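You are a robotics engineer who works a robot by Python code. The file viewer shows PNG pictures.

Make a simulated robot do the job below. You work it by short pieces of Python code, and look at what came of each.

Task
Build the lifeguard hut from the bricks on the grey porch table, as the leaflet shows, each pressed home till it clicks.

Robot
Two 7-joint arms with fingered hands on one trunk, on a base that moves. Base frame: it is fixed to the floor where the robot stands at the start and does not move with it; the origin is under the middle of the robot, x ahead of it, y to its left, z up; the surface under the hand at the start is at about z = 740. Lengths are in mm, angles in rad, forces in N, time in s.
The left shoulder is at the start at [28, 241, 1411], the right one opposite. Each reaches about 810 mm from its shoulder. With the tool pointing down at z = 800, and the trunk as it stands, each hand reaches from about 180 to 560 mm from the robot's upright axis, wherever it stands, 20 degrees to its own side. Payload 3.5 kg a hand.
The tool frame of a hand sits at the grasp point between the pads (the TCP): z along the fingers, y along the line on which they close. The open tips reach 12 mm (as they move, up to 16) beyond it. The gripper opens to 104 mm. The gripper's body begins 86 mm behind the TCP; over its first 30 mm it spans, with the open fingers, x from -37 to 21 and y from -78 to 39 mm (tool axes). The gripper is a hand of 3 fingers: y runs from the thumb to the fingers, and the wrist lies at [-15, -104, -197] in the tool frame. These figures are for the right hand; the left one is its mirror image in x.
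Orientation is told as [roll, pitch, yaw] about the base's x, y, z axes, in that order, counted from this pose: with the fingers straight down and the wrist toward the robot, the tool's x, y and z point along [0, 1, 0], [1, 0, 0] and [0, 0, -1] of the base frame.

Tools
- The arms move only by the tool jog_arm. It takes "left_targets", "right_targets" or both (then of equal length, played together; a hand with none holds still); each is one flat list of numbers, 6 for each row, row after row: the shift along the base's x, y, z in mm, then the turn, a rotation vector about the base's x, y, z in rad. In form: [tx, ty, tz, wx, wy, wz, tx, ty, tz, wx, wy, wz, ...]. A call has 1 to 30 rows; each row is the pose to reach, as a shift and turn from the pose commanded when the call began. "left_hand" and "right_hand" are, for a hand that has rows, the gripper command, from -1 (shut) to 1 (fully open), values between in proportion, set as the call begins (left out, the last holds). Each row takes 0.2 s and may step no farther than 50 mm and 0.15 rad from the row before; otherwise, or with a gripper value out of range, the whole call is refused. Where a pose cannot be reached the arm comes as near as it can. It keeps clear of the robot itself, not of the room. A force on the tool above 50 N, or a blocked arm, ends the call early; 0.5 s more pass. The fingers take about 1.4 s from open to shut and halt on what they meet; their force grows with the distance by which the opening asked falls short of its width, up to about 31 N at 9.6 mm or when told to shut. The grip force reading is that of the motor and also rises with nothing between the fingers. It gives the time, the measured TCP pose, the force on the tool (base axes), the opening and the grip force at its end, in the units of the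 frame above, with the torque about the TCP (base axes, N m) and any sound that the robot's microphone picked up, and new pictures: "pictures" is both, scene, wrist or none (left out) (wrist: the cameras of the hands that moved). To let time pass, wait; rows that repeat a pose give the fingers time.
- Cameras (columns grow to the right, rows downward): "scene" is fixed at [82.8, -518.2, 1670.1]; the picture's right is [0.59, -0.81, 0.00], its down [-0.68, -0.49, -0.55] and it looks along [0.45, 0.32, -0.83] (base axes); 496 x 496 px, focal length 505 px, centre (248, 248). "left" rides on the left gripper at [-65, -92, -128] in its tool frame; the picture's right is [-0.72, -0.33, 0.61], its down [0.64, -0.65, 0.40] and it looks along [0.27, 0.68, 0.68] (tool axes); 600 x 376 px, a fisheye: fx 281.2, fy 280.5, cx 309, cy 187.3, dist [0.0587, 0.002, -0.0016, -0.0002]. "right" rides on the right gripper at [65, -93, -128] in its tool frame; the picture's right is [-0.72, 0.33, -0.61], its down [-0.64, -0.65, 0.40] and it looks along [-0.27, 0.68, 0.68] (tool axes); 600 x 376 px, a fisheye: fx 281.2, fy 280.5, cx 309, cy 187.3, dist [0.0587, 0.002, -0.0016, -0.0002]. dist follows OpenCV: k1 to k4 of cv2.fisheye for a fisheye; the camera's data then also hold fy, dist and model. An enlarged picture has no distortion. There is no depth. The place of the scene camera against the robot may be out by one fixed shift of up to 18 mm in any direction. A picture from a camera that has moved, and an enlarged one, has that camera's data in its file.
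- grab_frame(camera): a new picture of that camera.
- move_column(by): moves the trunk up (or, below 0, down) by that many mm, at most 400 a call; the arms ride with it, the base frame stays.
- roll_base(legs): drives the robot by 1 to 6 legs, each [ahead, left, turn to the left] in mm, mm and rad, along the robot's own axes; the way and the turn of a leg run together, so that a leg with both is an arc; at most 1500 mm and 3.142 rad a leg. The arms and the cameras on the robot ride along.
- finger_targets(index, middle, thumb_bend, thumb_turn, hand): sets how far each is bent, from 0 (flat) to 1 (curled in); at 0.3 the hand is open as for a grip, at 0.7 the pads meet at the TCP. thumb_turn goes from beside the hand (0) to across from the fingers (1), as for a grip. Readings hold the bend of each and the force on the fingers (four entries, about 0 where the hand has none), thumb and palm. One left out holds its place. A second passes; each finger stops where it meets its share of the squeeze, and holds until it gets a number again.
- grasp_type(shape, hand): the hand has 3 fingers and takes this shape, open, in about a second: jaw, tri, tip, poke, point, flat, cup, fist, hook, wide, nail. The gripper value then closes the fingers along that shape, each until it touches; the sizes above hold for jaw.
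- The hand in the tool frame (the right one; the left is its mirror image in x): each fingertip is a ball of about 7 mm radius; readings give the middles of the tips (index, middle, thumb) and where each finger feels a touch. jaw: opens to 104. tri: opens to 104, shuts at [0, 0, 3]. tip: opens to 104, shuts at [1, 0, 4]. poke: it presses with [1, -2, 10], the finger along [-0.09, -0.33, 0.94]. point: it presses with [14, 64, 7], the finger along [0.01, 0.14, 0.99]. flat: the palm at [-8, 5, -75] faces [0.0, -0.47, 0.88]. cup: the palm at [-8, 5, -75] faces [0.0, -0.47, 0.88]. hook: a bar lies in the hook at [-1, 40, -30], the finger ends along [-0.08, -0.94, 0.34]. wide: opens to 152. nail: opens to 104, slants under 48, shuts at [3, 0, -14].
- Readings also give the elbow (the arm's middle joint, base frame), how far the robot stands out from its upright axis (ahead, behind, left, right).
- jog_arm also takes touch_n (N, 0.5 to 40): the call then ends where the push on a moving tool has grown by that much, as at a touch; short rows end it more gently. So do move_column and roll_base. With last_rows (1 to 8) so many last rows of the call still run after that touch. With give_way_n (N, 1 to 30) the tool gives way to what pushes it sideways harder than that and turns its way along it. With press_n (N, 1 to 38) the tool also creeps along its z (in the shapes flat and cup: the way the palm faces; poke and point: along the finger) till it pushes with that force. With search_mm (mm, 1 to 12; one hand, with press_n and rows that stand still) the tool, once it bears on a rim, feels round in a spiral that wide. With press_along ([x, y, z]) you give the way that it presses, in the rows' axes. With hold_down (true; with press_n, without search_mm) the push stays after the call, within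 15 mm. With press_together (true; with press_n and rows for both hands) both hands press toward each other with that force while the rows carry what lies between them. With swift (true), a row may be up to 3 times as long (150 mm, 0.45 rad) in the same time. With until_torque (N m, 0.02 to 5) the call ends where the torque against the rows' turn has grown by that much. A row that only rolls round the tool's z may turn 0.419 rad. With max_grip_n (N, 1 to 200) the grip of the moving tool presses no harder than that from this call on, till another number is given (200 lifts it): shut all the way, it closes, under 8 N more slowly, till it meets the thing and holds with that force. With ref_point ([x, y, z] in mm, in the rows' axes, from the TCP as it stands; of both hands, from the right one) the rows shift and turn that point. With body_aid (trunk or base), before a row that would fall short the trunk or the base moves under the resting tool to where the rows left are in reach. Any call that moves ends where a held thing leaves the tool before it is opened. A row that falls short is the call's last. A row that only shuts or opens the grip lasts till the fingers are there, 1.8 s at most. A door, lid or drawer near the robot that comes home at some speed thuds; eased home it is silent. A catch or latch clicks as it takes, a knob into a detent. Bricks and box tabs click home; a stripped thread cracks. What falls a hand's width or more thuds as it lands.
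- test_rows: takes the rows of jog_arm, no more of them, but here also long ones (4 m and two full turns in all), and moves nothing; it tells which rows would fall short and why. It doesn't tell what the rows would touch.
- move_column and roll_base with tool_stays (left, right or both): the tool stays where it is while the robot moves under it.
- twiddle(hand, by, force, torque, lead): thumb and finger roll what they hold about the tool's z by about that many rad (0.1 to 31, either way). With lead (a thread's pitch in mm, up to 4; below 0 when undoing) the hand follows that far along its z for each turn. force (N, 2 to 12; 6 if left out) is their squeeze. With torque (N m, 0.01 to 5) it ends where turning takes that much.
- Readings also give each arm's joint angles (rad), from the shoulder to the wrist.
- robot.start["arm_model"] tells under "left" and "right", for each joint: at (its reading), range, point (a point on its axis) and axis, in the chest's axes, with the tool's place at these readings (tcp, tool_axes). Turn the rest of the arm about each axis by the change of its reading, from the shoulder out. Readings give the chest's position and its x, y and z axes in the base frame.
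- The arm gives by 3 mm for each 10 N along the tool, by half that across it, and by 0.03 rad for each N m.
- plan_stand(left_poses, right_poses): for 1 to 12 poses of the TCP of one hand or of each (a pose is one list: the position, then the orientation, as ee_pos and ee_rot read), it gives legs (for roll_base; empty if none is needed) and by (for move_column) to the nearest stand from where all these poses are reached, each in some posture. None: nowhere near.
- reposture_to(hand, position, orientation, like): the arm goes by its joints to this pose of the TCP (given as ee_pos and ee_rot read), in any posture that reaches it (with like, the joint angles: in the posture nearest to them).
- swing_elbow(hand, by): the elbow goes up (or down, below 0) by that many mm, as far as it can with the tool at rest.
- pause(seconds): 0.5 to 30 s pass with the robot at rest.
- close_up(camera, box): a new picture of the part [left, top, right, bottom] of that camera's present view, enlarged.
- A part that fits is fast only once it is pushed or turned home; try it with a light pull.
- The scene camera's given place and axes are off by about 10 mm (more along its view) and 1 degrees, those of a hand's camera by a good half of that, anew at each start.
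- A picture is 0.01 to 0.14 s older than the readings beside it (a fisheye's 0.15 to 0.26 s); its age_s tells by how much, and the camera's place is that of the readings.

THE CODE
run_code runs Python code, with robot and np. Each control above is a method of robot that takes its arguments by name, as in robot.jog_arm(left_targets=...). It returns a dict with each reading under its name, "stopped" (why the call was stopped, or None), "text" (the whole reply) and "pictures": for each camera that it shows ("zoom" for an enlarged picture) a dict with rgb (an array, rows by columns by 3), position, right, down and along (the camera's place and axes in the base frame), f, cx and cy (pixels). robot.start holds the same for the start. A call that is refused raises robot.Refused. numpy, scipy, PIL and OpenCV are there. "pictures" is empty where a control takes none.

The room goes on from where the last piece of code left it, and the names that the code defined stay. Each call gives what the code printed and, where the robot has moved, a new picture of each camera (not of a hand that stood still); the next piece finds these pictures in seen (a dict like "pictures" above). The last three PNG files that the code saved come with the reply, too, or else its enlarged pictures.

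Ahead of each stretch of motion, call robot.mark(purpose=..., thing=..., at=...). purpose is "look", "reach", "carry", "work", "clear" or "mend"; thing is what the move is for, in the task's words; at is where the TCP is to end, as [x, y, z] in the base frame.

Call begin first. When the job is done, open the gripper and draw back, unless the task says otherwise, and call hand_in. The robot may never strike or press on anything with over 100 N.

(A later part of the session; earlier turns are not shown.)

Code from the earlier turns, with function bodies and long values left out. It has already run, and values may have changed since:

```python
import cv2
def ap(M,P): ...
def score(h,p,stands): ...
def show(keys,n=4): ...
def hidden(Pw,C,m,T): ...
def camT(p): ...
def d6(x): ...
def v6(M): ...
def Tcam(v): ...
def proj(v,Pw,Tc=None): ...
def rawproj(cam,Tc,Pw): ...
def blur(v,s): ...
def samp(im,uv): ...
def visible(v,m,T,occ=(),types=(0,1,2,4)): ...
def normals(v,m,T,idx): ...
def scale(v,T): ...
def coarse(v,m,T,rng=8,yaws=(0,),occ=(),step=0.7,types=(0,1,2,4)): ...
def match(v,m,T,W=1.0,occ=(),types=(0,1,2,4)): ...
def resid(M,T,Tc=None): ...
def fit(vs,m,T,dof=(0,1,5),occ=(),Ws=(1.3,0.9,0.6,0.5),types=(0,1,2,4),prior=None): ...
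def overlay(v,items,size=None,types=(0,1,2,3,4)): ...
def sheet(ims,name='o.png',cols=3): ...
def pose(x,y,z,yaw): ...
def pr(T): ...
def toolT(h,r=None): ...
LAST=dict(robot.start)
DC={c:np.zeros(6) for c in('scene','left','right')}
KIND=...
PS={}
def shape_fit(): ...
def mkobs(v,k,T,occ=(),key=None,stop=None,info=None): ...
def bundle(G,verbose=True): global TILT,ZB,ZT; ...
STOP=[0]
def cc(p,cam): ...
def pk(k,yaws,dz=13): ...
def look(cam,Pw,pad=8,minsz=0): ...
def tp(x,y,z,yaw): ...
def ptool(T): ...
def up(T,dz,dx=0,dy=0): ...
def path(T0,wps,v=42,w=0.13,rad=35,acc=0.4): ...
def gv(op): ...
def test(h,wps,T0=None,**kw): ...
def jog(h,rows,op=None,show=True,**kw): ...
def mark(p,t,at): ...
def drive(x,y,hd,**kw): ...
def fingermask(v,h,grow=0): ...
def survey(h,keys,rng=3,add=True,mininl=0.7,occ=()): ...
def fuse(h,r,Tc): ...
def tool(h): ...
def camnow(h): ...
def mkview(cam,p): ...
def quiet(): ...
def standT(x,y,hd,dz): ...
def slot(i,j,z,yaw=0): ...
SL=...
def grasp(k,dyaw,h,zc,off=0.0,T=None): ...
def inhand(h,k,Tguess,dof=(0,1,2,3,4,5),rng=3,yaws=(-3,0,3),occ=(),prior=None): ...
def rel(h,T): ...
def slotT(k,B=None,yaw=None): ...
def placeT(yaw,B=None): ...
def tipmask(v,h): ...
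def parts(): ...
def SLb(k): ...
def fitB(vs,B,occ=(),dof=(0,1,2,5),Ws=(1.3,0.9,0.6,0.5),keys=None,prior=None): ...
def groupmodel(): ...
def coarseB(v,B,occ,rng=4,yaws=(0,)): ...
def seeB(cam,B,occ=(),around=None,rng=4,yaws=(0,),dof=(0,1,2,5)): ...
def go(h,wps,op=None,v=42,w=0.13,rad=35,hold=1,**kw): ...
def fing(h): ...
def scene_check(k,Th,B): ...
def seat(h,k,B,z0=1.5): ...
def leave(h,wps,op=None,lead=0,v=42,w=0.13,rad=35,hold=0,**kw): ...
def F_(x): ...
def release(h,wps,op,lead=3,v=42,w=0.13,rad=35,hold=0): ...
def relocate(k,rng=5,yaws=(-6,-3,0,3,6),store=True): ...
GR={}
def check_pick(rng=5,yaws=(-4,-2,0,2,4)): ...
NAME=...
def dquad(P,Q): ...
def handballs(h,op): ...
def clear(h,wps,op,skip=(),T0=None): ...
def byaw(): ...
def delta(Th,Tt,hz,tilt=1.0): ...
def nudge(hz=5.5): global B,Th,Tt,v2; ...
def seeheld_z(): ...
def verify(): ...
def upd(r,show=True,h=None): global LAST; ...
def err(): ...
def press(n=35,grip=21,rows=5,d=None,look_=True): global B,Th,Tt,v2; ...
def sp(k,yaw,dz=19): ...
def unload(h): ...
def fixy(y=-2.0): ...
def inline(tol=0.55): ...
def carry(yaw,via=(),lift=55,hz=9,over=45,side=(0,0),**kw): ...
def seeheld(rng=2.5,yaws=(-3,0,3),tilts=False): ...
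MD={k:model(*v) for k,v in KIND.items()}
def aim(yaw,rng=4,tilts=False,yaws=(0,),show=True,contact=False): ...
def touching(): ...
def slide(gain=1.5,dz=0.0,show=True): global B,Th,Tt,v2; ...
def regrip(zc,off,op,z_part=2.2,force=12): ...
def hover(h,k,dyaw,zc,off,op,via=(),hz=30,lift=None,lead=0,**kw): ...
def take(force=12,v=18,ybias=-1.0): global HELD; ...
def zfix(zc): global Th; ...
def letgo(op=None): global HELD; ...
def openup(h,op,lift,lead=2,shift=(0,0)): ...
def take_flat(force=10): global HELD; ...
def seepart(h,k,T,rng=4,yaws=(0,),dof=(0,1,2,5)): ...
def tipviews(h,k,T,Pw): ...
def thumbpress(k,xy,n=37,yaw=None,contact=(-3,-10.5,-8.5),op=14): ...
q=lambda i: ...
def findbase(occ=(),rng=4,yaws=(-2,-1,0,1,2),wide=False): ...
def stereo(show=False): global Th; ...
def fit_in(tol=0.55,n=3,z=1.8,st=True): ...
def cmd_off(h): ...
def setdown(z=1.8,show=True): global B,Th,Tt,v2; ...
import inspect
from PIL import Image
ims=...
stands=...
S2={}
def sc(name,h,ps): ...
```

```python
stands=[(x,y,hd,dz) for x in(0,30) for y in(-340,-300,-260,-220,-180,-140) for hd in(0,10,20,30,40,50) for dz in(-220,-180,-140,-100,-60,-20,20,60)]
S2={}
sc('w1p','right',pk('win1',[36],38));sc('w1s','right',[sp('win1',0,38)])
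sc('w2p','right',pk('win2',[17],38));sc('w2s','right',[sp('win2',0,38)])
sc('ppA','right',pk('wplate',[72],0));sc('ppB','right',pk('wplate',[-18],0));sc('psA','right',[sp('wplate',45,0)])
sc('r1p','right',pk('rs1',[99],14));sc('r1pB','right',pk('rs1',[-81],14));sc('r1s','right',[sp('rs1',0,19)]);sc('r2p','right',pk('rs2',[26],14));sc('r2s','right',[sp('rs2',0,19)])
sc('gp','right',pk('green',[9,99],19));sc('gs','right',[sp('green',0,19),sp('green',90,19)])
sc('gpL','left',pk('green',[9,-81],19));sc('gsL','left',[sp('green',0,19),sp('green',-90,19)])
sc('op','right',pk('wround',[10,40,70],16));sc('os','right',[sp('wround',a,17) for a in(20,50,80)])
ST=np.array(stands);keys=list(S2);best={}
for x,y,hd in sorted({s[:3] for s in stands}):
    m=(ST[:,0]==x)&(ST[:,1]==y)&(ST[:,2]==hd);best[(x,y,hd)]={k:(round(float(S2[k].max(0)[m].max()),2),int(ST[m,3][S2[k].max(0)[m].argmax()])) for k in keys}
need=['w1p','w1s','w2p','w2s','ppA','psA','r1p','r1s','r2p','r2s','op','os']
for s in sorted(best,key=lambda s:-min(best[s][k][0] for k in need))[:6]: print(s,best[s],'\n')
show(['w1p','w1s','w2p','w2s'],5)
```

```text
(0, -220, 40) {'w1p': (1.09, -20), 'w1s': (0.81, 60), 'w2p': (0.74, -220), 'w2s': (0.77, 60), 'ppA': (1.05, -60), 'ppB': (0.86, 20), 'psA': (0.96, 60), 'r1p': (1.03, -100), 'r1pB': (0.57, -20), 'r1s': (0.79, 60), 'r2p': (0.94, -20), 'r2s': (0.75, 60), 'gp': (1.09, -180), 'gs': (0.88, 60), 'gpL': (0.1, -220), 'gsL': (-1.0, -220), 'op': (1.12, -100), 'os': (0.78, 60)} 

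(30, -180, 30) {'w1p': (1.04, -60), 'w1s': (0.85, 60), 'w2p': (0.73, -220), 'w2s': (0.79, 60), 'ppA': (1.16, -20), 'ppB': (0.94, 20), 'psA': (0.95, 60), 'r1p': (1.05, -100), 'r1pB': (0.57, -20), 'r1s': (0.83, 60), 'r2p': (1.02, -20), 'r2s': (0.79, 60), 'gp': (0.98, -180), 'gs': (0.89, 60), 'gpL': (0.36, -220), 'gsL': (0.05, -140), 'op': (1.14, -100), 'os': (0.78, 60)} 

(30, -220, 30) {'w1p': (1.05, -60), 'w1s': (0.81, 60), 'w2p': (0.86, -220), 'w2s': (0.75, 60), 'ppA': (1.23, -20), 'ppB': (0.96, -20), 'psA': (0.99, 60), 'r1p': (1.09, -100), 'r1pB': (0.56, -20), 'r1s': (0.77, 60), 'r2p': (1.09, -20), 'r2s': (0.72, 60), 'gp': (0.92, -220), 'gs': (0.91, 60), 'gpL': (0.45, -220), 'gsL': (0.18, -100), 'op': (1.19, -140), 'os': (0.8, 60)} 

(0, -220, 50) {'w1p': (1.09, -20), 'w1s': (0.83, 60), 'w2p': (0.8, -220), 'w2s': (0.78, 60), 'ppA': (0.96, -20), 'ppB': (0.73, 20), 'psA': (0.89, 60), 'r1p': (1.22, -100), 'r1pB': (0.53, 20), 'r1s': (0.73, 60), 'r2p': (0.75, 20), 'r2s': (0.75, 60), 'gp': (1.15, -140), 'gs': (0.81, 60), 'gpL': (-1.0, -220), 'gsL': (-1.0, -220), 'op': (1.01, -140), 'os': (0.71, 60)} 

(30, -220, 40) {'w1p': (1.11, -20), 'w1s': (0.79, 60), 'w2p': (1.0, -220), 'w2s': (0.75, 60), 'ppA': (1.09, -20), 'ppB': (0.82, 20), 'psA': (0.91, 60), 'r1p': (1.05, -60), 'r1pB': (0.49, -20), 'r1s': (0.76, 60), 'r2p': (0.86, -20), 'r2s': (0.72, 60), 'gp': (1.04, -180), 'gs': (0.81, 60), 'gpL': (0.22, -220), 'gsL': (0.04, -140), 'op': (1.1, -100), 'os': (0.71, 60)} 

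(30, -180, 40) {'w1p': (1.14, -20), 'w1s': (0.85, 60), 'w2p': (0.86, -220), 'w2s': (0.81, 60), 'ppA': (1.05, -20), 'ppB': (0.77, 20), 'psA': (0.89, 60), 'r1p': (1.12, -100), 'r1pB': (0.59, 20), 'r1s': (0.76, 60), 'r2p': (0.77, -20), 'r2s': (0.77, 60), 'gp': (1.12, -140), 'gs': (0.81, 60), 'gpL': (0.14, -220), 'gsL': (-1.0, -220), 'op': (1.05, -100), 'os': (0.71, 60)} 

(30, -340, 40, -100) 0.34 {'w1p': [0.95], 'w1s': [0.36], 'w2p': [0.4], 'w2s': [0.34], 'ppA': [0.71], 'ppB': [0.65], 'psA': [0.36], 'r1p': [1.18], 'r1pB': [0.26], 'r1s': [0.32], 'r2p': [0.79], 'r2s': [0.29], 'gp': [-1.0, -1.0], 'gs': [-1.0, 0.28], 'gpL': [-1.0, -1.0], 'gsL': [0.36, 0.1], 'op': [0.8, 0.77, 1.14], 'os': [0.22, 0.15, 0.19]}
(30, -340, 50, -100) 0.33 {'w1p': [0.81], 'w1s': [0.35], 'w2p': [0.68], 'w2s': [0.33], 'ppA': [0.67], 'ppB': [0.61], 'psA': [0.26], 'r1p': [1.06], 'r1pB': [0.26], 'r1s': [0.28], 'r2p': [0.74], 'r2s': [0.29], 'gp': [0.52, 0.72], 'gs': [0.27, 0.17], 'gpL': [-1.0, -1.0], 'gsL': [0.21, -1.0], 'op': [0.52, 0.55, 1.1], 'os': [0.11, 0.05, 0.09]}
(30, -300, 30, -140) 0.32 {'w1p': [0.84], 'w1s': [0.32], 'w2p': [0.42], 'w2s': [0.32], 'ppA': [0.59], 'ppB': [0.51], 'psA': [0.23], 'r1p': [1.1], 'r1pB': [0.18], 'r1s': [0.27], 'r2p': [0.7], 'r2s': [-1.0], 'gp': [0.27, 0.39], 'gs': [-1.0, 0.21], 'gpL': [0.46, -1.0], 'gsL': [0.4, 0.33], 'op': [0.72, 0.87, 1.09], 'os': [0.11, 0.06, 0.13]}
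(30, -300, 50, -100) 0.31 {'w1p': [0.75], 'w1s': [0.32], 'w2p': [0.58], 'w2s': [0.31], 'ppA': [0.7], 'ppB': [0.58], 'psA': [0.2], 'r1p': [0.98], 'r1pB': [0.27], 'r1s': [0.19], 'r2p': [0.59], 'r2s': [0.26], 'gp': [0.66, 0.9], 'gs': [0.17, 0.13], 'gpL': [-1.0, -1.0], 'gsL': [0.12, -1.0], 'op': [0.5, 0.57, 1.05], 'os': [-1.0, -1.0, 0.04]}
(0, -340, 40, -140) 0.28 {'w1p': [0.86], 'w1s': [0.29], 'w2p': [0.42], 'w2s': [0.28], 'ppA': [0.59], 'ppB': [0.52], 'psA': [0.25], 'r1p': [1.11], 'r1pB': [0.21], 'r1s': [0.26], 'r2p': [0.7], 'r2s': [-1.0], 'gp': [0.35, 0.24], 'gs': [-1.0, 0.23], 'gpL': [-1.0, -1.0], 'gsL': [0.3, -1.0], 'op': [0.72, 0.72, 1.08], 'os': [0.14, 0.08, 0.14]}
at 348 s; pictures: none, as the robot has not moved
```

```python
import types
G=dict(globals())
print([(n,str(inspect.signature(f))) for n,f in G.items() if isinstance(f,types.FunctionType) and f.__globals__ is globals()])
print([(n,type(v).__name__) for n,v in G.items() if n.isupper() and len(n)>1 and not isinstance(v,types.FunctionType)])
```

```text
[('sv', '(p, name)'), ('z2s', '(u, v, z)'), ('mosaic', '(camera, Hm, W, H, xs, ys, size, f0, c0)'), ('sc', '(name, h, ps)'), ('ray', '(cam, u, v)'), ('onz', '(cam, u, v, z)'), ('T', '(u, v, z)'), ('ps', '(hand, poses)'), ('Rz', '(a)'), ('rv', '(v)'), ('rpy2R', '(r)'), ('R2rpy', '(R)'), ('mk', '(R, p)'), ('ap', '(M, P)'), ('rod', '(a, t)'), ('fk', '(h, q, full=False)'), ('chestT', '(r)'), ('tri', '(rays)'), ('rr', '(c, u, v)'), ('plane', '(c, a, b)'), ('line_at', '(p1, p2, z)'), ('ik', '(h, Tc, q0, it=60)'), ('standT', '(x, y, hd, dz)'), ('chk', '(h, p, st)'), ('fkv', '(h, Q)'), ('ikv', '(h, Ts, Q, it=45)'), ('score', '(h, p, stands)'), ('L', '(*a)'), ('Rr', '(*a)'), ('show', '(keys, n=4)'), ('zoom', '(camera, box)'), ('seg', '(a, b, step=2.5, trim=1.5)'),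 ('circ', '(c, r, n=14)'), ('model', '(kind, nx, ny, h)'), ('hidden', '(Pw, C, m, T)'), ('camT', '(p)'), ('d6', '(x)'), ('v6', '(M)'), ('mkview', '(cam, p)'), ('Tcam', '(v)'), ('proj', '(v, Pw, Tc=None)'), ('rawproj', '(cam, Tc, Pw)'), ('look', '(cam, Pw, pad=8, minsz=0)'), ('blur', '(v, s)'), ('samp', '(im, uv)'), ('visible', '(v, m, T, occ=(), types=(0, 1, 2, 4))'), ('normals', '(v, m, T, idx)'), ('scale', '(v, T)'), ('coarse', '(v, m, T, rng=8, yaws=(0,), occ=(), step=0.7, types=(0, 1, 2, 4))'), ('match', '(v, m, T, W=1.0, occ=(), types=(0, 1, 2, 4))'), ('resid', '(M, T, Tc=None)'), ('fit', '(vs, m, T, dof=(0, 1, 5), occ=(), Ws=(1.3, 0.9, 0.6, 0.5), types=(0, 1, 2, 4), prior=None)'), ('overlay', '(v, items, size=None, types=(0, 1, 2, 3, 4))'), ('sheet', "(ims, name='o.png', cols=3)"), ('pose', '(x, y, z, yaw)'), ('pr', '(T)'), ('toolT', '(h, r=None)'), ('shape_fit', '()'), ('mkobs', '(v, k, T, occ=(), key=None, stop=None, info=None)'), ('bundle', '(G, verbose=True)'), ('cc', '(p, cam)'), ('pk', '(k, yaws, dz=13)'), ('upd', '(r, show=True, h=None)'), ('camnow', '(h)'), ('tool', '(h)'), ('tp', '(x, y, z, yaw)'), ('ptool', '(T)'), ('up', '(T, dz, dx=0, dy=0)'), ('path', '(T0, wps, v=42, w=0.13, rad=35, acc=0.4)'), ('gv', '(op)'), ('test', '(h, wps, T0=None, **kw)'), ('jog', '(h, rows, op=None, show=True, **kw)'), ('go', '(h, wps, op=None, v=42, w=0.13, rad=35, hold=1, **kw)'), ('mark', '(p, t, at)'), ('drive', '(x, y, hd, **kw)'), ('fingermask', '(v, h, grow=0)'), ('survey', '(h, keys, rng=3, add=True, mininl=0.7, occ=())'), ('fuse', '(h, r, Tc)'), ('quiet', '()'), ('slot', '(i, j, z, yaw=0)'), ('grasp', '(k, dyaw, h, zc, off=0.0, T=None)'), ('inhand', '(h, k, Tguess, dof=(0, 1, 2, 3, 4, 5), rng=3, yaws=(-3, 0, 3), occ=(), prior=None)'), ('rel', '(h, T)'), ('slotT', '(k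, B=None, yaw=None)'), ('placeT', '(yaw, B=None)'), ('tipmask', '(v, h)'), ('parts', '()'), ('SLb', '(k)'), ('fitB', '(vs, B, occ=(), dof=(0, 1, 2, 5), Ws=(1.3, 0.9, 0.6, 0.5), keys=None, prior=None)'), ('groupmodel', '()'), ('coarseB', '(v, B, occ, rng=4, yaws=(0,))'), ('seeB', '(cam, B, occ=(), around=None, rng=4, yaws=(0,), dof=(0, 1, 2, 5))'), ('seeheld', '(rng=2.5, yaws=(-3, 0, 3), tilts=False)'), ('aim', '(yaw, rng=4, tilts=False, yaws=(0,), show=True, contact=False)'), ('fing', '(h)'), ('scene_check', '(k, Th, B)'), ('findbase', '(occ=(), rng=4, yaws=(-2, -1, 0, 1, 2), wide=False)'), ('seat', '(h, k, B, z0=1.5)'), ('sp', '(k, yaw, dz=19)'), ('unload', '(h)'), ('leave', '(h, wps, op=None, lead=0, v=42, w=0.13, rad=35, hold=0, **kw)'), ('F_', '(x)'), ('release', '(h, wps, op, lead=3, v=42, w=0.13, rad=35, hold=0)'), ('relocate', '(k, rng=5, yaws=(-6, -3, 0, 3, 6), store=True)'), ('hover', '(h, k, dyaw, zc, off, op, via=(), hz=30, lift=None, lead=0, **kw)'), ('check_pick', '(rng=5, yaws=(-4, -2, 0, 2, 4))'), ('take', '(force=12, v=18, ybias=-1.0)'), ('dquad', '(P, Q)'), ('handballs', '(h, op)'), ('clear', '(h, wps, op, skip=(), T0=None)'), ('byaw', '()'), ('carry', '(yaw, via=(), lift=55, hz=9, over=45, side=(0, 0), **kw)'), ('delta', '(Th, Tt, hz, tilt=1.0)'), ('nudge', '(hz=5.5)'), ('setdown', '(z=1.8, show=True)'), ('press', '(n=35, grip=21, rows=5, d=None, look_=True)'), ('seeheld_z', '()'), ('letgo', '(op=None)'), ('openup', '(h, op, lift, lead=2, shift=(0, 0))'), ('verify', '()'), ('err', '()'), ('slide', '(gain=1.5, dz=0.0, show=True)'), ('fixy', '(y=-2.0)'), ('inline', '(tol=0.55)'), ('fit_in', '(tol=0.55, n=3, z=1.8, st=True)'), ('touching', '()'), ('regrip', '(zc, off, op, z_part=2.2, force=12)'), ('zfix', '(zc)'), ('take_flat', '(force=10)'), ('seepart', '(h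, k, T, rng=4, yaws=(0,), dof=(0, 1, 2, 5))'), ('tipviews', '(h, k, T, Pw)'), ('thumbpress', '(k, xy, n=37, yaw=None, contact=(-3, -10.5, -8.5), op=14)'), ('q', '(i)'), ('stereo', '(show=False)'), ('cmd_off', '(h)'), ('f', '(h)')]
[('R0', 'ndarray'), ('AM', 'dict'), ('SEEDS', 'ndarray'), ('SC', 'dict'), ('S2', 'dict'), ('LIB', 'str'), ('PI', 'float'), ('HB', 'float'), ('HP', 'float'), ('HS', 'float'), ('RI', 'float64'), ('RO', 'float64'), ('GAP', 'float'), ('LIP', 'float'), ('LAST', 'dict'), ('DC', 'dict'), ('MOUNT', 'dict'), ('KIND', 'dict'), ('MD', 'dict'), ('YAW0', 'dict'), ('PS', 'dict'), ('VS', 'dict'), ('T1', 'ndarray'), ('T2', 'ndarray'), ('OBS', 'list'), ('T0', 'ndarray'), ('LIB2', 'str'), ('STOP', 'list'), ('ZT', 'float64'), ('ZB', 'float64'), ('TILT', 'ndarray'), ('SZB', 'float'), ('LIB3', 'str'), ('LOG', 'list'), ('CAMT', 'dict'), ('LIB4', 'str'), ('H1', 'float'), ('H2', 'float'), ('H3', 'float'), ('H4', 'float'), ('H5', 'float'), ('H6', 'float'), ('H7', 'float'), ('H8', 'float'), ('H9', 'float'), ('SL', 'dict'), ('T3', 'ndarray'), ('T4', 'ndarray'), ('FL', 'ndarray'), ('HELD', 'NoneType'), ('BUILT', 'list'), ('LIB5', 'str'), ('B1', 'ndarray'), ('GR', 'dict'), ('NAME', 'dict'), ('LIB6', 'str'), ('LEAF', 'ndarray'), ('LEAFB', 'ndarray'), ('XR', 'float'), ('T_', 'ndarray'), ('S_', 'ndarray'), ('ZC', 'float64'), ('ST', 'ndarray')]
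at 348 s; pictures: none, as the robot has not moved
```

```python
G=G['G'];print(type(G),len(G),len(STOP),STOP,{c:np.round(DC[c]*[1,1,1,1e3,1e3,1e3],1) for c in DC})
CS=(camT(robot.start['pictures']['scene'])@d6(DC['scene']))[:3,3];print(CS)
def dline(P,a,b):
    d=(b-a)/np.linalg.norm(b-a);w=P-a;return np.linalg.norm(w-(w@d)[...,None]*d,axis=-1)
tgt=(PS['base']@SL['wplate'])[:3,3]
stands=[(x,y,hd,dz) for x in(-10,30) for y in(-200,-170,-140,-110,-80) for hd in(5,15,25,35,45) for dz in(-340,-280,-220,-160,-100,-40,20,80)]
S2={}
sc('w1p','right',pk('win1',[36],38));sc('w1s','right',[sp('win1',0,38)])
sc('w2p','right',pk('win2',[17],38));sc('w2s','right',[sp('win2',0,38)])
sc('ppA','right',pk('wplate',[72],0));sc('psA','right',[sp('wplate',45,0)])
sc('r1p','right',pk('rs1',[99],14));sc('r1s','right',[sp('rs1',0,19)]);sc('r2p','right',pk('rs2',[26],14));sc('r2s','right',[sp('rs2',0,19)])
sc('gp','right',pk('green',[9,99],19));sc('gs','right',[sp('green',0,19),sp('green',90,19)])
sc('op','right',pk('wround',[10,40,70],16));sc('os','right',[sp('wround',a,17) for a in(20,50,80)])
ST=np.array(stands)
for x,y,hd in sorted({s[:3] for s in stands}):
    m=(ST[:,0]==x)&(ST[:,1]==y)&(ST[:,2]==hd);sh=ap(standT(x,y,hd,0),[22,-241,0])
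    b={k:(round(float(S2[k].max(0)[m].max()),2),int(ST[m,3][S2[k].max(0)[m].argmax()])) for k in S2}
    one=np.min([S2[k].max(0)[m] for k in S2 if k not in('w2p','gp')],0)
    if b['w2p'][0]>0: print((x,y,hd),'shoulder off sight %.0f'%dline(sh,CS,tgt),'w2p',b['w2p'],'gp',b['gp'],'rest',round(one.max(),2),ST[m,3][one.argmax()])
```

```text
<class 'list'> 60 1 [179] {'scene': array([ -9.5,   5.8, -15.2, -10.4,   4.7,  -0.4]), 'left': array([ 0.7, -3.1,  5.3, -3.1, -5.8,  5.2]), 'right': array([-0.3,  0.8, -5. , -5.5,  0.8, -0.3])}
[  66.55 -518.23 1679.6 ]
(-10, -200, 15) shoulder off sight 87 w2p (0.44, -340) gp (0.67, -340) rest 0.41 -100
(-10, -200, 25) shoulder off sight 59 w2p (0.82, -340) gp (0.95, -340) rest 0.29 -100
(-10, -200, 35) shoulder off sight 55 w2p (0.97, -340) gp (1.08, -220) rest 0.42 -40
(-10, -200, 45) shoulder off sight 78 w2p (0.93, -340) gp (1.14, -160) rest 0.35 -40
(-10, -170, 25) shoulder off sight 78 w2p (0.71, -340) gp (0.99, -280) rest 0.24 -100
(-10, -170, 35) shoulder off sight 83 w2p (0.86, -340) gp (1.04, -160) rest 0.39 -40
(-10, -170, 45) shoulder off sight 107 w2p (0.89, -340) gp (1.09, -100) rest 0.32 -40
(-10, -140, 25) shoulder off sight 102 w2p (0.54, -340) gp (0.99, -220) rest 0.21 -100
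(-10, -140, 35) shoulder off sight 111 w2p (0.72, -340) gp (1.13, -160) rest 0.16 -40
(-10, -140, 45) shoulder off sight 136 w2p (0.72, -340) gp (1.16, -100) rest 0.31 -40
(-10, -110, 25) shoulder off sight 128 w2p (0.16, -340) gp (1.08, -220) rest 0.19 -100
(-10, -110, 35) shoulder off sight 139 w2p (0.49, -340) gp (1.14, -160) rest 0.11 -100
(-10, -110, 45) shoulder off sight 165 w2p (0.46, -340) gp (1.22, -100) rest 0.31 -40
(30, -200, 5) shoulder off sight 87 w2p (0.56, -340) gp (0.44, -340) rest 0.43 -100
(30, -200, 15) shoulder off sight 50 w2p (0.95, -340) gp (0.72, -340) rest 0.32 -100
(30, -200, 25) shoulder off sight 30 w2p (1.09, -340) gp (0.93, -280) rest 0.42 -40
(30, -200, 35) shoulder off sight 51 w2p (1.11, -280) gp (1.0, -160) rest 0.32 -40
(30, -200, 45) shoulder off sight 87 w2p (0.96, -220) gp (1.09, -100) rest 0.26 -40
(30, -170, 5) shoulder off sight 93 w2p (0.43, -340) gp (0.54, -340) rest 0.38 -100
(30, -170, 15) shoulder off sight 64 w2p (0.87, -340) gp (0.81, -340) rest 0.27 -100
(30, -170, 25) shoulder off sight 57 w2p (1.07, -340) gp (0.95, -220) rest 0.41 -40
(30, -170, 35) shoulder off sight 78 w2p (1.04, -340) gp (1.09, -160) rest 0.33 -40
(30, -170, 45) shoulder off sight 112 w2p (0.93, -280) gp (1.17, -100) rest 0.28 -40
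(30, -140, 15) shoulder off sight 85 w2p (0.76, -340) gp (0.85, -280) rest 0.23 -100
(30, -140, 25) shoulder off sight 85 w2p (0.97, -340) gp (0.98, -220) rest 0.37 -40
(30, -140, 35) shoulder off sight 107 w2p (1.02, -340) gp (1.02, -160) rest 0.31 -40
(30, -140, 45) shoulder off sight 139 w2p (0.91, -280) gp (1.14, -100) rest 0.27 -40
(30, -110, 15) shoulder off sight 110 w2p (0.62, -340) gp (0.92, -280) rest 0.2 -100
(30, -110, 25) shoulder off sight 114 w2p (0.85, -340) gp (1.02, -160) rest 0.35 -40
(30, -110, 35) shoulder off sight 135 w2p (0.92, -340) gp (1.1, -100) rest 0.29 -40
(30, -110, 45) shoulder off sight 167 w2p (0.8, -340) gp (1.09, -100) rest 0.27 -40
(30, -80, 15) shoulder off sight 136 w2p (0.35, -340) gp (0.95, -220) rest 0.18 -100
(30, -80, 25) shoulder off sight 142 w2p (0.68, -340) gp (1.1, -160) rest 0.1 -100
(30, -80, 35) shoulder off sight 164 w2p (0.75, -340) gp (1.18, -100) rest 0.29 -40
(30, -80, 45) shoulder off sight 194 w2p (0.69, -340) gp (1.07, -40) rest 0.27 -40
at 348 s; pictures: none, as the robot has not moved
```

```python
Tc=camT(robot.start['pictures']['scene'])@d6(DC['scene'])
def onz2(u,v,z):
    d=Tc[:3,:3]@np.array([(u-248)/505,(v-248)/505,1]);return np.round(Tc[:3,3]+d*(z-Tc[2,3])/d[2],0)
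for n,p in dict(blueCorner=(166,67),blueEdge=(20,185),blueEdge2=(100,122),greyFar=(203,91),greyNear=(70,210),rack=(5,150)).items(): print(n,onz2(*p,740),onz2(*p,600))
print('leg foot',onz2(157,165,0))
p0=robot.start['pictures']['scene']['rgb'];Image.fromarray(p0).resize((992,992),Image.LANCZOS).save('o.png')
print(ptool(tool('left')),ptool(tool('right')),LAST['left_elbow'],LAST['right_elbow'],LAST['left_joint angles'],LAST['right_joint angles'])
print([j['range'] for j in robot.start['arm_model']['left']['joints']] if 'joints' in robot.start['arm_model']['left'] else robot.start['arm_model']['left'])
```

```text
blueCorner [926. 386. 740.] [1054.  521.  600.]
blueEdge [386. 382. 740.] [434. 516. 600.]
blueEdge2 [653. 379. 740.] [740. 513. 600.]
greyFar [908. 236. 740.] [1033.  348.  600.]
greyNear [404. 229. 740.] [454. 340. 600.]
rack [440. 502. 740.] [496. 654. 600.]
leg foot [1069.  690.    0.]
[ 373.39 -196.64  842.28    0.     -0.06  -39.73] [ -87.96 -532.32  892.86   -0.03    0.    -53.95] [235.1, 154.6, 1034.2] [-358.7, -260.5, 1102.6] [-0.424, 0.229, -0.304, 2.222, -0.344, -1.175, 0.686] [-0.609, 0.623, 0.25, 2.272, 0.478, -0.983, 0.271]
{'at': [0.25953, -0.08029, -0.96377, 1.95739, -0.3838, -1.76366, 0.83566], 'range': [[-1.15192, 2.96706], [-0.40143, 2.56563], [-2.56563, 2.56563], [0.03491, 2.51327], [-2.86234, 2.86234], [-2.00713, 2.00713], [-3.00197, 3.00197]], 'point': [[20.0, 173.5, 0.0], [20.0, 240.5, 0.0], [43.1, 233.3, -87.2], [112.5, 192.8, -284.5], [160.6, 117.0, -258.2], [236.0, -20.9, -152.6], [270.1, -20.9, -195.8]], 'axis': [[0.0, -1.0, 0.0], [0.9665, 0.0, 0.2566], [-0.2558, 0.0802, 0.9634], [-0.8056, -0.5686, -0.1666], [-0.3985, 0.7281, -0.5577], [-0.5828, -0.6706, -0.4589], [-0.6186, -0.0001, 0.7857]], 'slides': [False, False, False, False, False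, False, False], 'tcp': [344.6, -36.0, -347.6], 'tool_axes': [[0.0, 1.0, 0.0001], [0.9998, 0.0, 0.0212], [0.0212, 0.0001, -0.9998]]}
at 348 s; pictures: o.png
```

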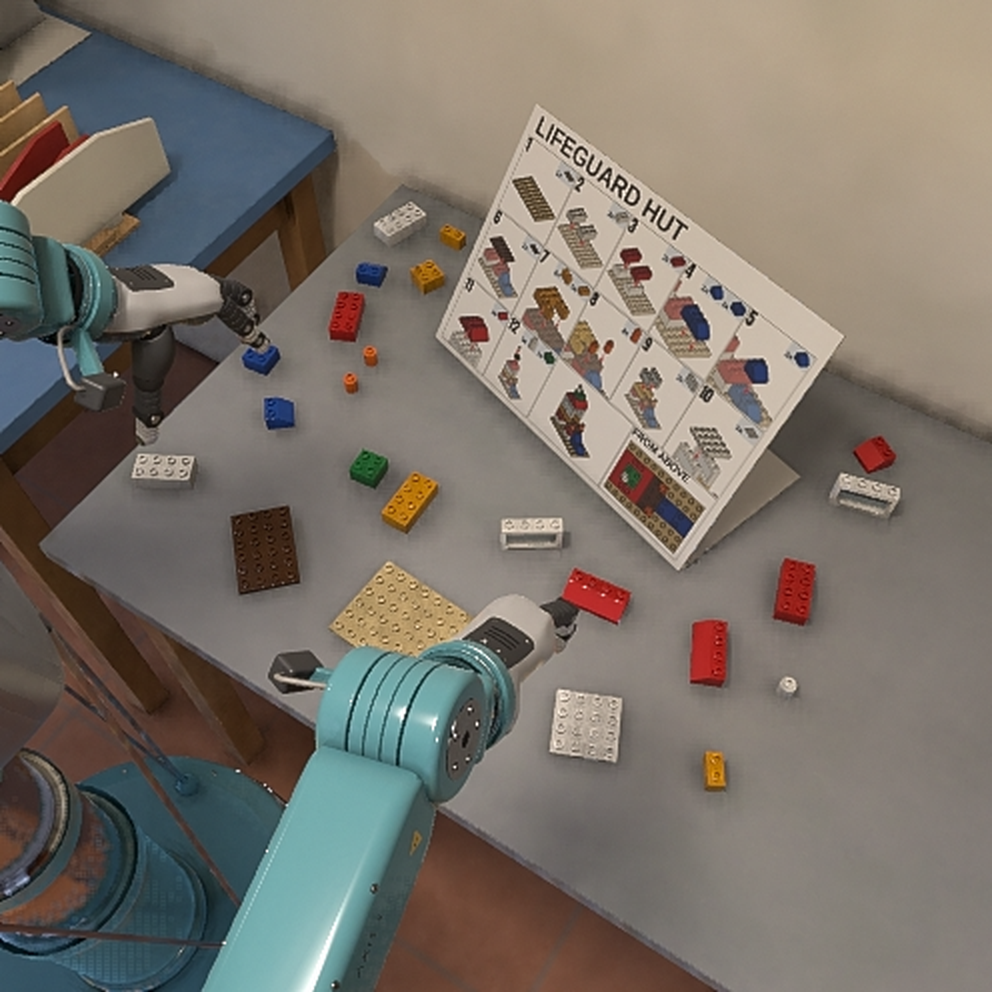

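```python
g=grasp('win2',90,'right',38.5,0);print(ptool(g))
for st in[(30,-110,30),(30,-130,32),(35,-140,33),(35,-160,32)]:
    dzs=[-100,-140,-180,-220,-260,-300];ss=[(*st,d) for d in dzs]
    print(st,'sight %.0f'%dline(ap(standT(*st,0),[22,-241,0]),CS,tgt))
    for dz in(0,30,120,200): print('   +',dz,np.round(score('right',(g[0,3],g[1,3],g[2,3]+dz,17),ss),2))
    ss=[(*st,d) for d in(-100,-70,-40,-10,20)]
    print('   place',np.round(score('right',sp('win1',0,38),ss),2),np.round(score('right',sp('win2',0,80),ss),2),'w1p',np.round(score('right',pk('win1',[36],38)[0],ss),2))
    print('   left rest',np.round(score('left',(st[0]+400*np.cos(np.radians(st[2]+40)),st[1]+400*np.sin(np.radians(st[2]+40)),960,st[2]+10),[(*st,-100)]),2))
print(clear('right',[up(g,200),g],40,skip=['win2'],T0=tp(470,-290,900,30)))
print(clear('right',[tp(600,-500,900,22),up(g,60),g],40,skip=['win2'],T0=tp(470,-290,900,30)))
print(pr(PS['rs22']))
```

```text
[ 784.16 -498.06  779.07   -0.02   -0.05   17.13]
(30, -110, 30) sight 123
   + 0 [-1.   -1.   -1.   -1.    0.59  0.78]
   + 30 [-1.   -1.   -1.    0.47  0.71  0.85]
   + 120 [-1.    0.35  0.64  0.79  0.88  0.92]
   + 200 [0.52 0.7  0.81 0.87 0.78 0.81]
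   place [0.22 0.34 0.46 0.6  0.74] [-1.    0.12  0.24  0.37  0.5 ] w1p [0.83 0.97 1.12 1.15 0.95]
   left rest [-1.]
(30, -130, 32) sight 108
   + 0 [-1.   -1.   -1.    0.49  0.75  0.9 ]
   + 30 [-1.   -1.    0.23  0.66  0.84  0.96]
   + 120 [-1.    0.6   0.79  0.91  0.99  1.01]
   + 200 [0.7  0.84 0.92 0.95 0.89 0.91]
   place [0.22 0.34 0.46 0.6  0.74] [-1.    0.13  0.25  0.37  0.5 ] w1p [0.8  0.94 1.1  1.13 0.98]
   left rest [-1.]
(35, -140, 33) sight 101
   + 0 [-1.   -1.   -1.    0.65  0.85  0.99]
   + 30 [-1.   -1.    0.53  0.78  0.93  1.04]
   + 120 [0.46 0.73 0.89 1.   1.04 0.92]
   + 200 [0.82 0.93 1.01 1.04 0.95 0.87]
   place [0.21 0.33 0.46 0.59 0.73] [-1.    0.13  0.25  0.37  0.5 ] w1p [0.78 0.92 1.07 1.13 1.02]
   left rest [-1.]
(35, -160, 32) sight 80
   + 0 [-1.   -1.    0.39  0.74  0.92  1.05]
   + 30 [-1.   -1.    0.64  0.85  1.    1.1 ]
   + 120 [0.58 0.81 0.95 1.06 1.1  0.99]
   + 200 [0.88 0.99 0.98 0.98 0.93 0.91]
   place [0.24 0.36 0.48 0.62 0.76] [0.04 0.16 0.28 0.4  0.53] w1p [0.8  0.94 1.09 1.08 0.98]
   left rest [-1.]
{'leaflet': -4.0, 'rs22': 14.9, 'yel24': 83.7, 'yel12a': 91.7}
{'rs22': 14.9, 'leaflet': 39.1, 'yel24': 82.5, 'yel12a': 91.1}
[ 850.24 -483.98  740.64   -0.03    0.05  146.41]
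at 348 s; pictures: none, as the robot has not moved
```

```python
wl=[up(tool('left'),30,8,5),tp(497,-113,900,-44)]
print(test('left',wl).split('\n')[0],clear('left',wl,27))
print(clear('right',[tp(610,-520,935,22),up(g,190),up(g,30)],40,skip=['win2'],T0=tp(472,-279,893,32)))
mark('clear',NAME['or1'],wl[-1]);go('left',wl,hold=0)
mark('reach',NAME['win2'],g);drive(30,-130,32)
print(ptool(tool('right')),ptool(tool('left')))
```

```text
every row is in reach {'or1': 21.9, 'yel12b': 22.5, 'or2': 25.4, 'yel12a': 31.8}
{'rs22': 38.0, 'leaflet': 41.6, 'yel24': 76.6, 'yel12a': 82.1}
t349.8 | l [497.8, -112.3, 901.1] [0.2, -0.2, -44.1] F[-0.1, 0.8, -0.1] o26.6 g0.1 
   at [ 497.57 -112.25  900.88    0.08   -0.15  -43.99] miss [ 0.57  0.75  0.88 -0.05 -0.16  0.01]
t353.9 | l [88.0, 332.2, 900.0] [0.2, -0.2, 42.8] F[0.2, -0.3, -0.1] o26.6 g0.0 | r [474.1, -275.6, 893.4] [-0.1, 0.1, 32.7] F[0.5, 0.7, -0.4] o103.8 g0.0 
[30.9, -127.9, 0.573] [370.0, 240.0, 497.0, 492.0]
[ 473.96 -276.59  893.48   -0.08    0.06   32.74] [ 87.71 332.24 900.78   0.11  -0.25  42.79]
at 354 s; pictures: scene, right, left
```

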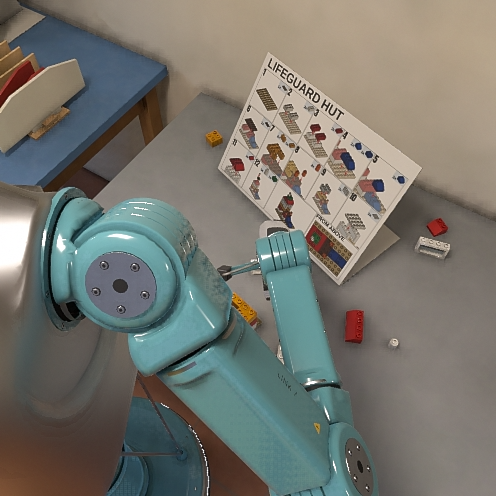

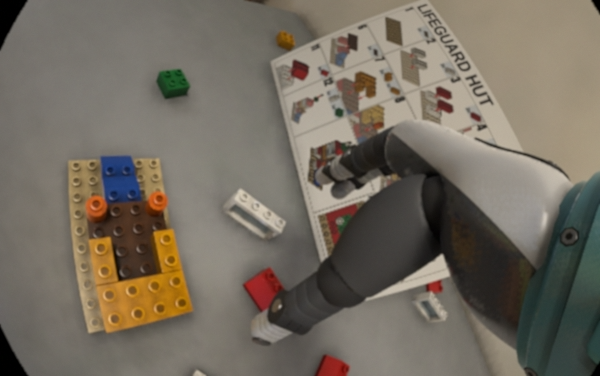

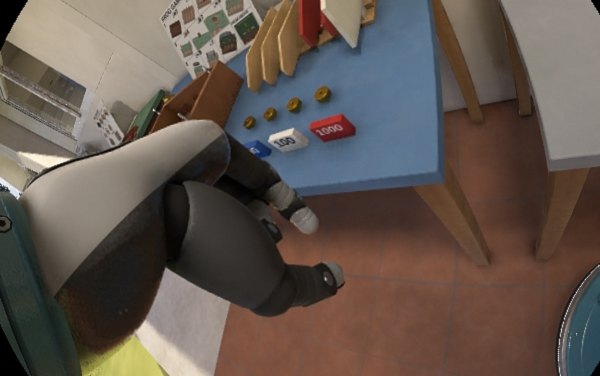

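```python
from collections import Counter
print(Counter((o['cam'],o['k']) for o in G if o['cam']=='right'),Counter(o['k'] for o in G))
ims=survey('right',['win1','green','rs1','yel22','win2'],rng=4)
Br,inl,v=seeB('right',PS['base'],rng=6,yaws=(-2,-1,0,1,2));print(pr(Br),q(inl))
sheet(ims+[overlay(v,[(MD[p],Br@SLb(p)) for p in parts()],600)])
```

```text
Counter({('right', 'base_0'): 2, ('right', 'win1'): 2, ('right', 'rs1'): 2, ('right', 'yel24'): 1, ('right', 'green'): 1, ('right', 'bslope1_0'): 1, ('right', 'rs2'): 1, ('right', 'wplate'): 1}) Counter({'base_0': 7, 'win1': 5, 'rs1': 5, 'green': 5, 'blue22_0': 4, 'bslope1_0': 4, 'brown_0': 4, 'yel24': 4, 'wplate': 3, 'rs2': 3, 'white1_0': 3, 'white1_old': 1, 'white2': 1, 'red1': 1, 'red2': 1, 'bslope2': 1, 'yel12a': 1, 'yel12b': 1, 'or1_0': 1, 'or2_0': 1, 'win2': 1, 'wround': 1, 'yel22': 1, 'rs22': 1})
  right win1 [-0.5  -0.01  0.6  -0.06] 0.94 ;  right green [-0.06  0.47  0.32 -0.14] 0.96 ;  right rs1 [ 0.09 -0.2  -0.87 -0.31] 0.58 DROP;  right yel22 [-0.01 -0.11  0.85 -0.19] 0.99 ;  right win2 [-1.32 -0.28  0.87 -0.14] 0.98 ;
[ 396.73 -208.63  741.22    0.      0.     80.47] 0.8297872340425532
at 354 s; pictures: o.png
```

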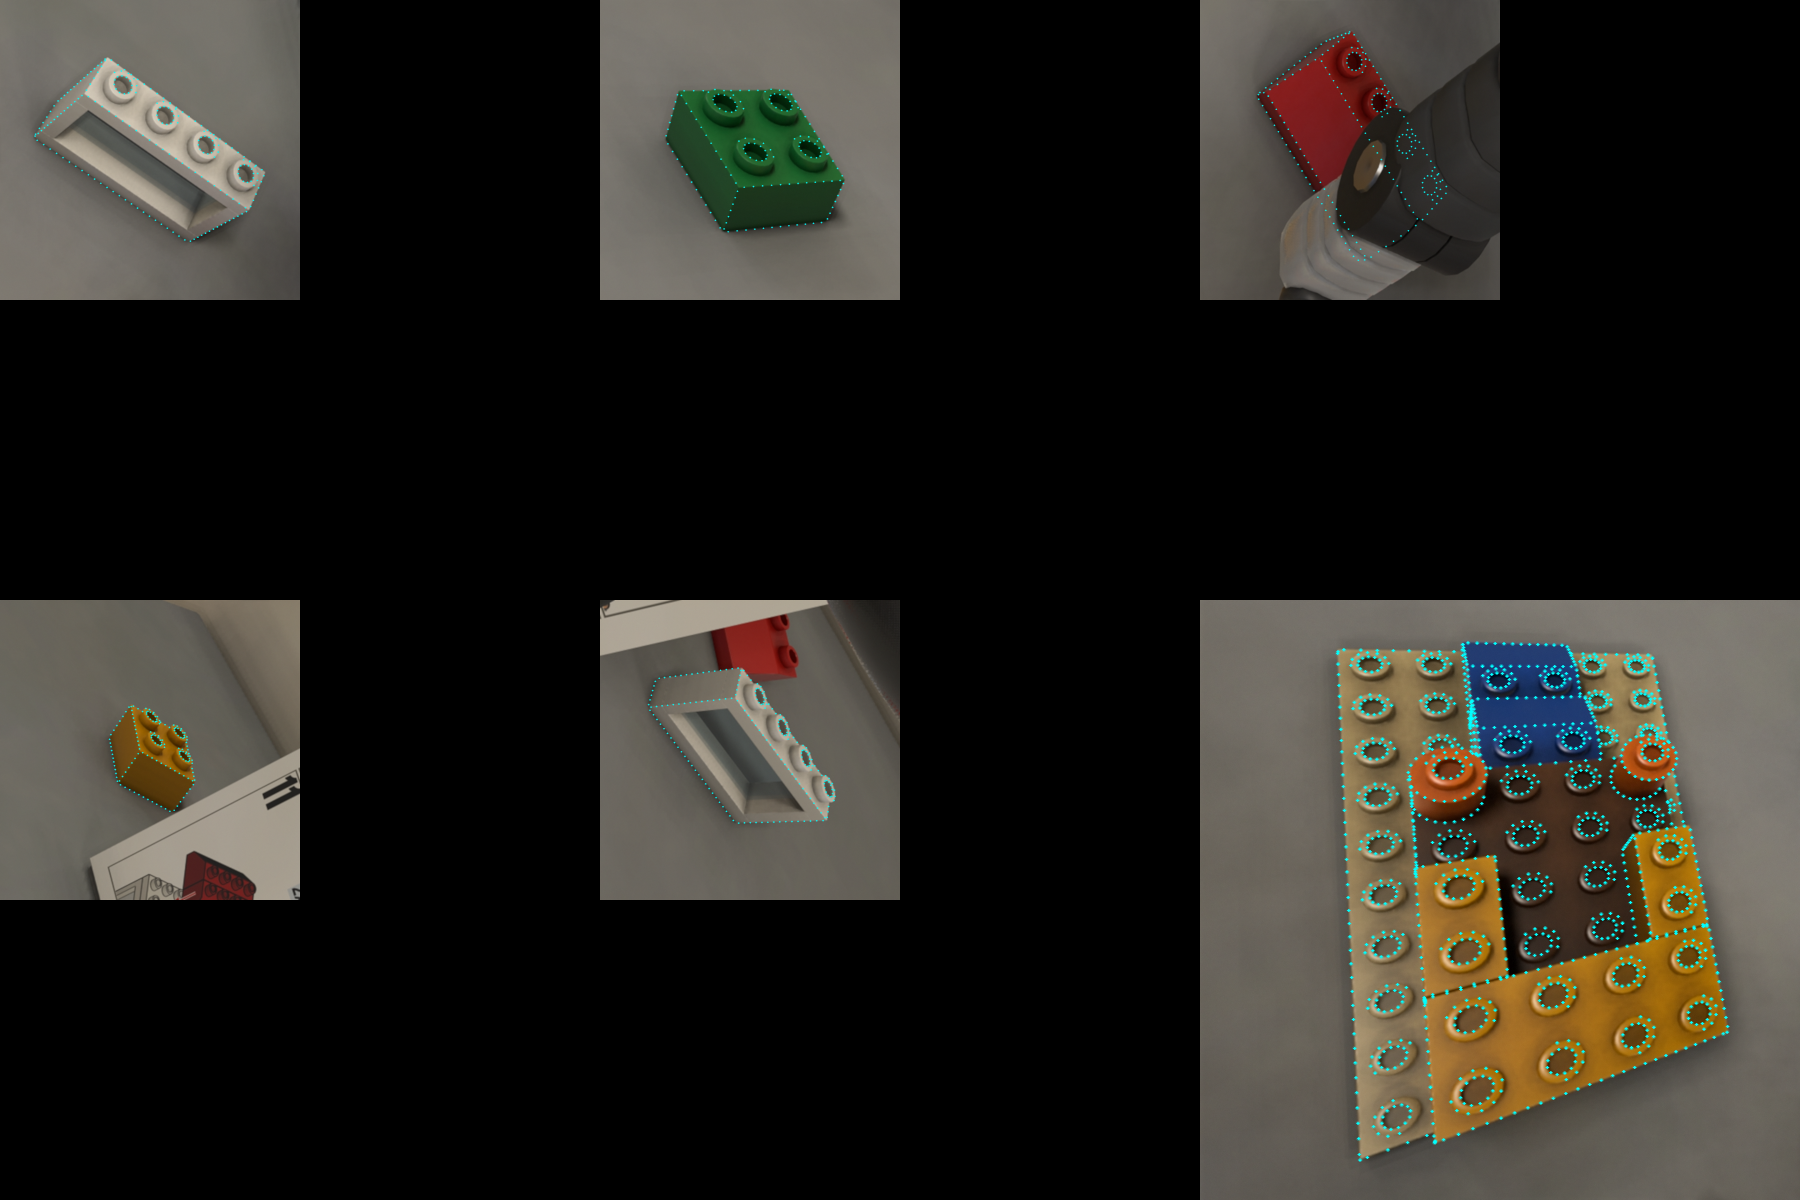

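```python
h='right';GR.clear();GR.update(h=h,k='win2',dyaw=90,zc=38.6,off=-1.0,op=36);g=grasp('win2',90,h,38.6,-1.0)
wps=[tp(610,-520,935,22),up(g,30+155)]
tx=test(h,wps).split('\n')[0];print(tx,clear(h,wps+[g],36,skip=['win2']),clear(h,wps[:1],104))
if tx.startswith('every'):
    mark('reach',NAME['win2'],g);go(h,wps,op=36,rad=90,hold=1)
    ims=survey('right',['win2','rs22'],rng=4);sheet(ims)
```

```text
every row is in reach {'rs22': 16.3, 'leaflet': 38.3, 'yel24': 78.4, 'yel12a': 82.7} {'leaflet': 59.3, 'yel24': 72.3, 'yel12a': 84.9, 'brown': 90.8}
t357.1 | r [784.8, -494.2, 964.0] [0.0, -0.2, 17.4] F[0.1, -0.7, -0.2] o36.6 g0.1 
   at [ 784.86 -495.28  964.66    0.04   -0.23   17.35] miss [ 0.99  1.83  0.49  0.11 -0.15  0.21]
  right win2 [ 0.63  2.18 -0.3   0.01] 0.98 ;  right rs22 [ 0.68  2.09 -0.72  0.16] 0.98 ;
at 357 s; pictures: scene, right, o.png
```

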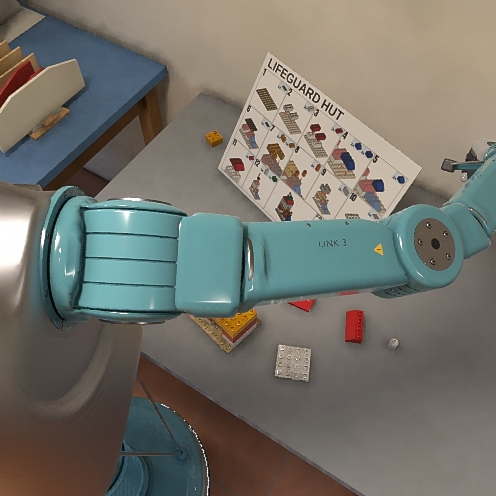

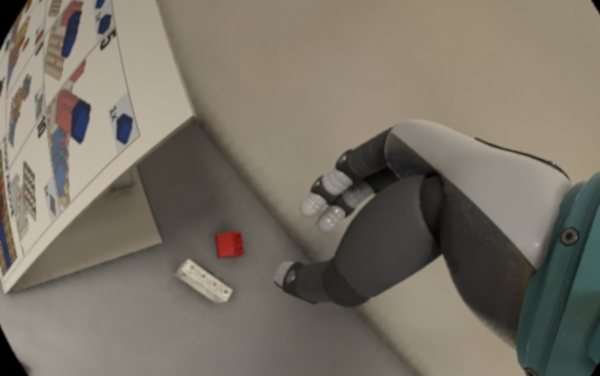

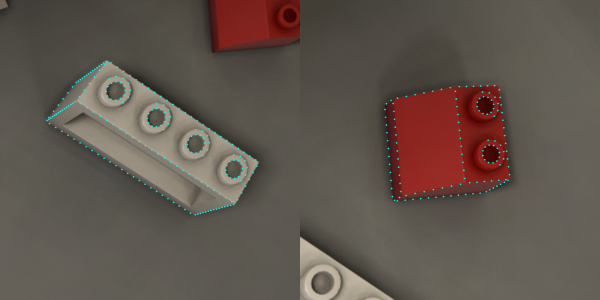

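```python
pl=robot.grab_frame(camera='left')['pictures']['left'];Tl=camT(pl)
K=np.array([[281.2,0,309],[0,280.5,187.3],[0,0,1]]);Dd=np.array([0.0587,0.002,-0.0016,-0.0002])
def fish(Tc,u,v,z):
    n=cv2.fisheye.undistortPoints(np.array([[[u,v]]],float),K,Dd)[0,0];d=Tc[:3,:3]@np.r_[n,1];return np.round(Tc[:3,3]+d*(z-Tc[2,3])/d[2])
for z in(700,740,780): print(z,'corner',fish(Tl,443,172,z),'edge',fish(Tl,300,184,z),'far right edge',fish(Tl,434,60,z),'grey corner',fish(Tl,548,160,z))
print('leg foot',fish(Tl,483,263,0))
```

```text
700 corner [234. 318. 700.] edge [226. 569. 700.] far right edge [449. 339. 700.] grey corner [242. 186. 700.]
740 corner [213. 306. 740.] edge [206. 527. 740.] far right edge [402. 325. 740.] grey corner [220. 191. 740.]
780 corner [192. 295. 780.] edge [186. 485. 780.] far right edge [355. 310. 780.] grey corner [199. 195. 780.]
leg foot [241. 341.   0.]
at 357 s; pictures: none, as the robot has not moved
```

```python
upd(robot.move_column(by=-155));print(ptool(tool('right')),ptool(tool('left')),LAST['chest position'],LAST['right_joint angles'])
T2,info,v=seepart('right','win2',PS['win2'],rng=5,yaws=(-2,0,2));print(pr(T2)-pr(PS['win2']),info,rel('right',T2),LAST['right_fingertips'])
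sheet([overlay(v,[(MD['win2'],T2)],500)])
```

```text
t359.6 | l [87.2, 332.8, 745.6] [0.2, -0.1, 42.8] F[0.7, -0.7, -0.1] o26.6 g0.1 | r [782.1, -498.0, 809.5] [-0.3, 0.0, 17.4] F[-0.7, -0.1, 0.9] o36.6 g0.0 
[ 782.94 -496.95  809.4    -0.3     0.07   17.36] [ 87.34 332.6  746.01   0.1   -0.13  42.77] [81.5, -97.2, 1157.1] [0.305, 1.091, 0.23, 0.932, 1.248, -0.974, -0.48]
[-1.18  1.86  0.24  0.    0.    0.01] {'n': 121, 'nvis': 125, 'inl': 0.94, 'med': 0.039} [  0.38   1.04 -68.59   0.12   0.29 -90.22] [[6.3, 24.8, 4.6], [-10.6, 25.7, 3.3], [0.4, -25.6, 3.7]]
at 360 s; pictures: scene, right, left, o.png
```

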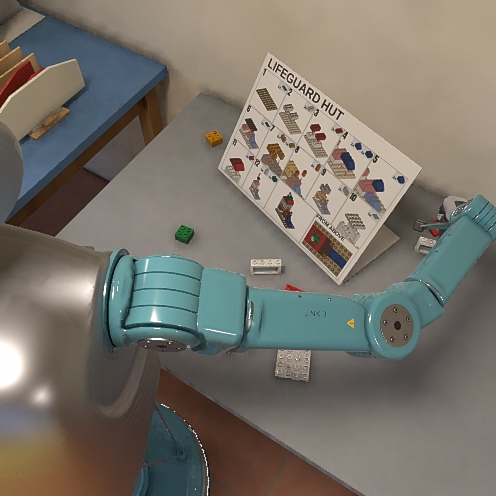

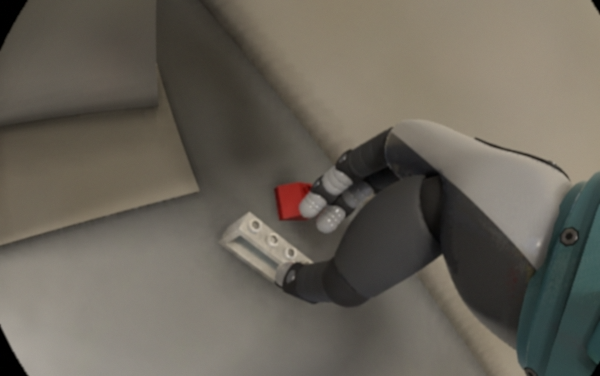

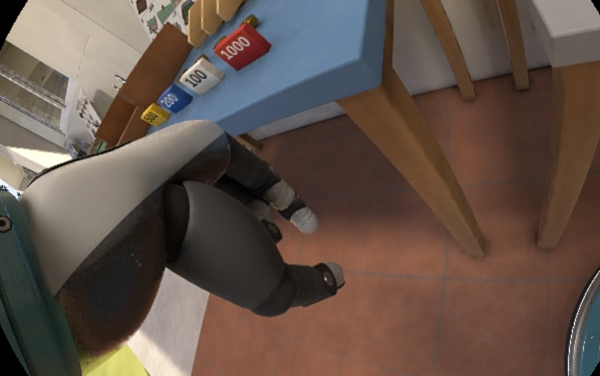

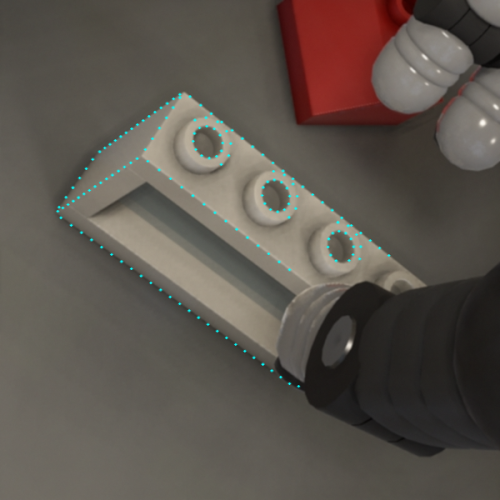

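```python
W2=PS['win2'].copy();T3=T2.copy();T3[2,3]=W2[2,3];PS['win2']=T3;GR['T']=T2;GR['zc']=39.0;GR['off']=-0.5
vv,Th=take(12,ybias=0.0)
sheet([overlay(vv,[(MD['win2'],Th)],600)])
```

```text
t361.0 | r [784.3, -494.9, 781.4] [0.5, -0.3, 16.8] F[0.5, -0.4, -1.4] o36.6 g0.0 
   z by picture 740.33
   last correction [ 1.   -0.02 -2.26] 0.86
t362.5 | r [784.3, -494.4, 778.7] [0.5, -0.3, 16.8] F[0.7, -0.3, 1.7] o11.0 g10.9 
   tips [[6.4, 10.5, 3.7], [-10.7, 10.0, 4.8], [0.6, -18.0, 3.2]] [1.0, 0.9, 0.0, 0.0, 1.5, 0.0] [[6.3, 5.1, 5.1], [-11.0, 3.6, 5.2], [0.7, -12.4, 2.9]]
in hand [ -1.8   -1.83 -38.67   4.76  -0.53 -93.91] {'n': 124, 'nvis': 129, 'inl': 0.91, 'med': 0.027} z over table 39.3
at 362 s; pictures: scene, right, o.png
```

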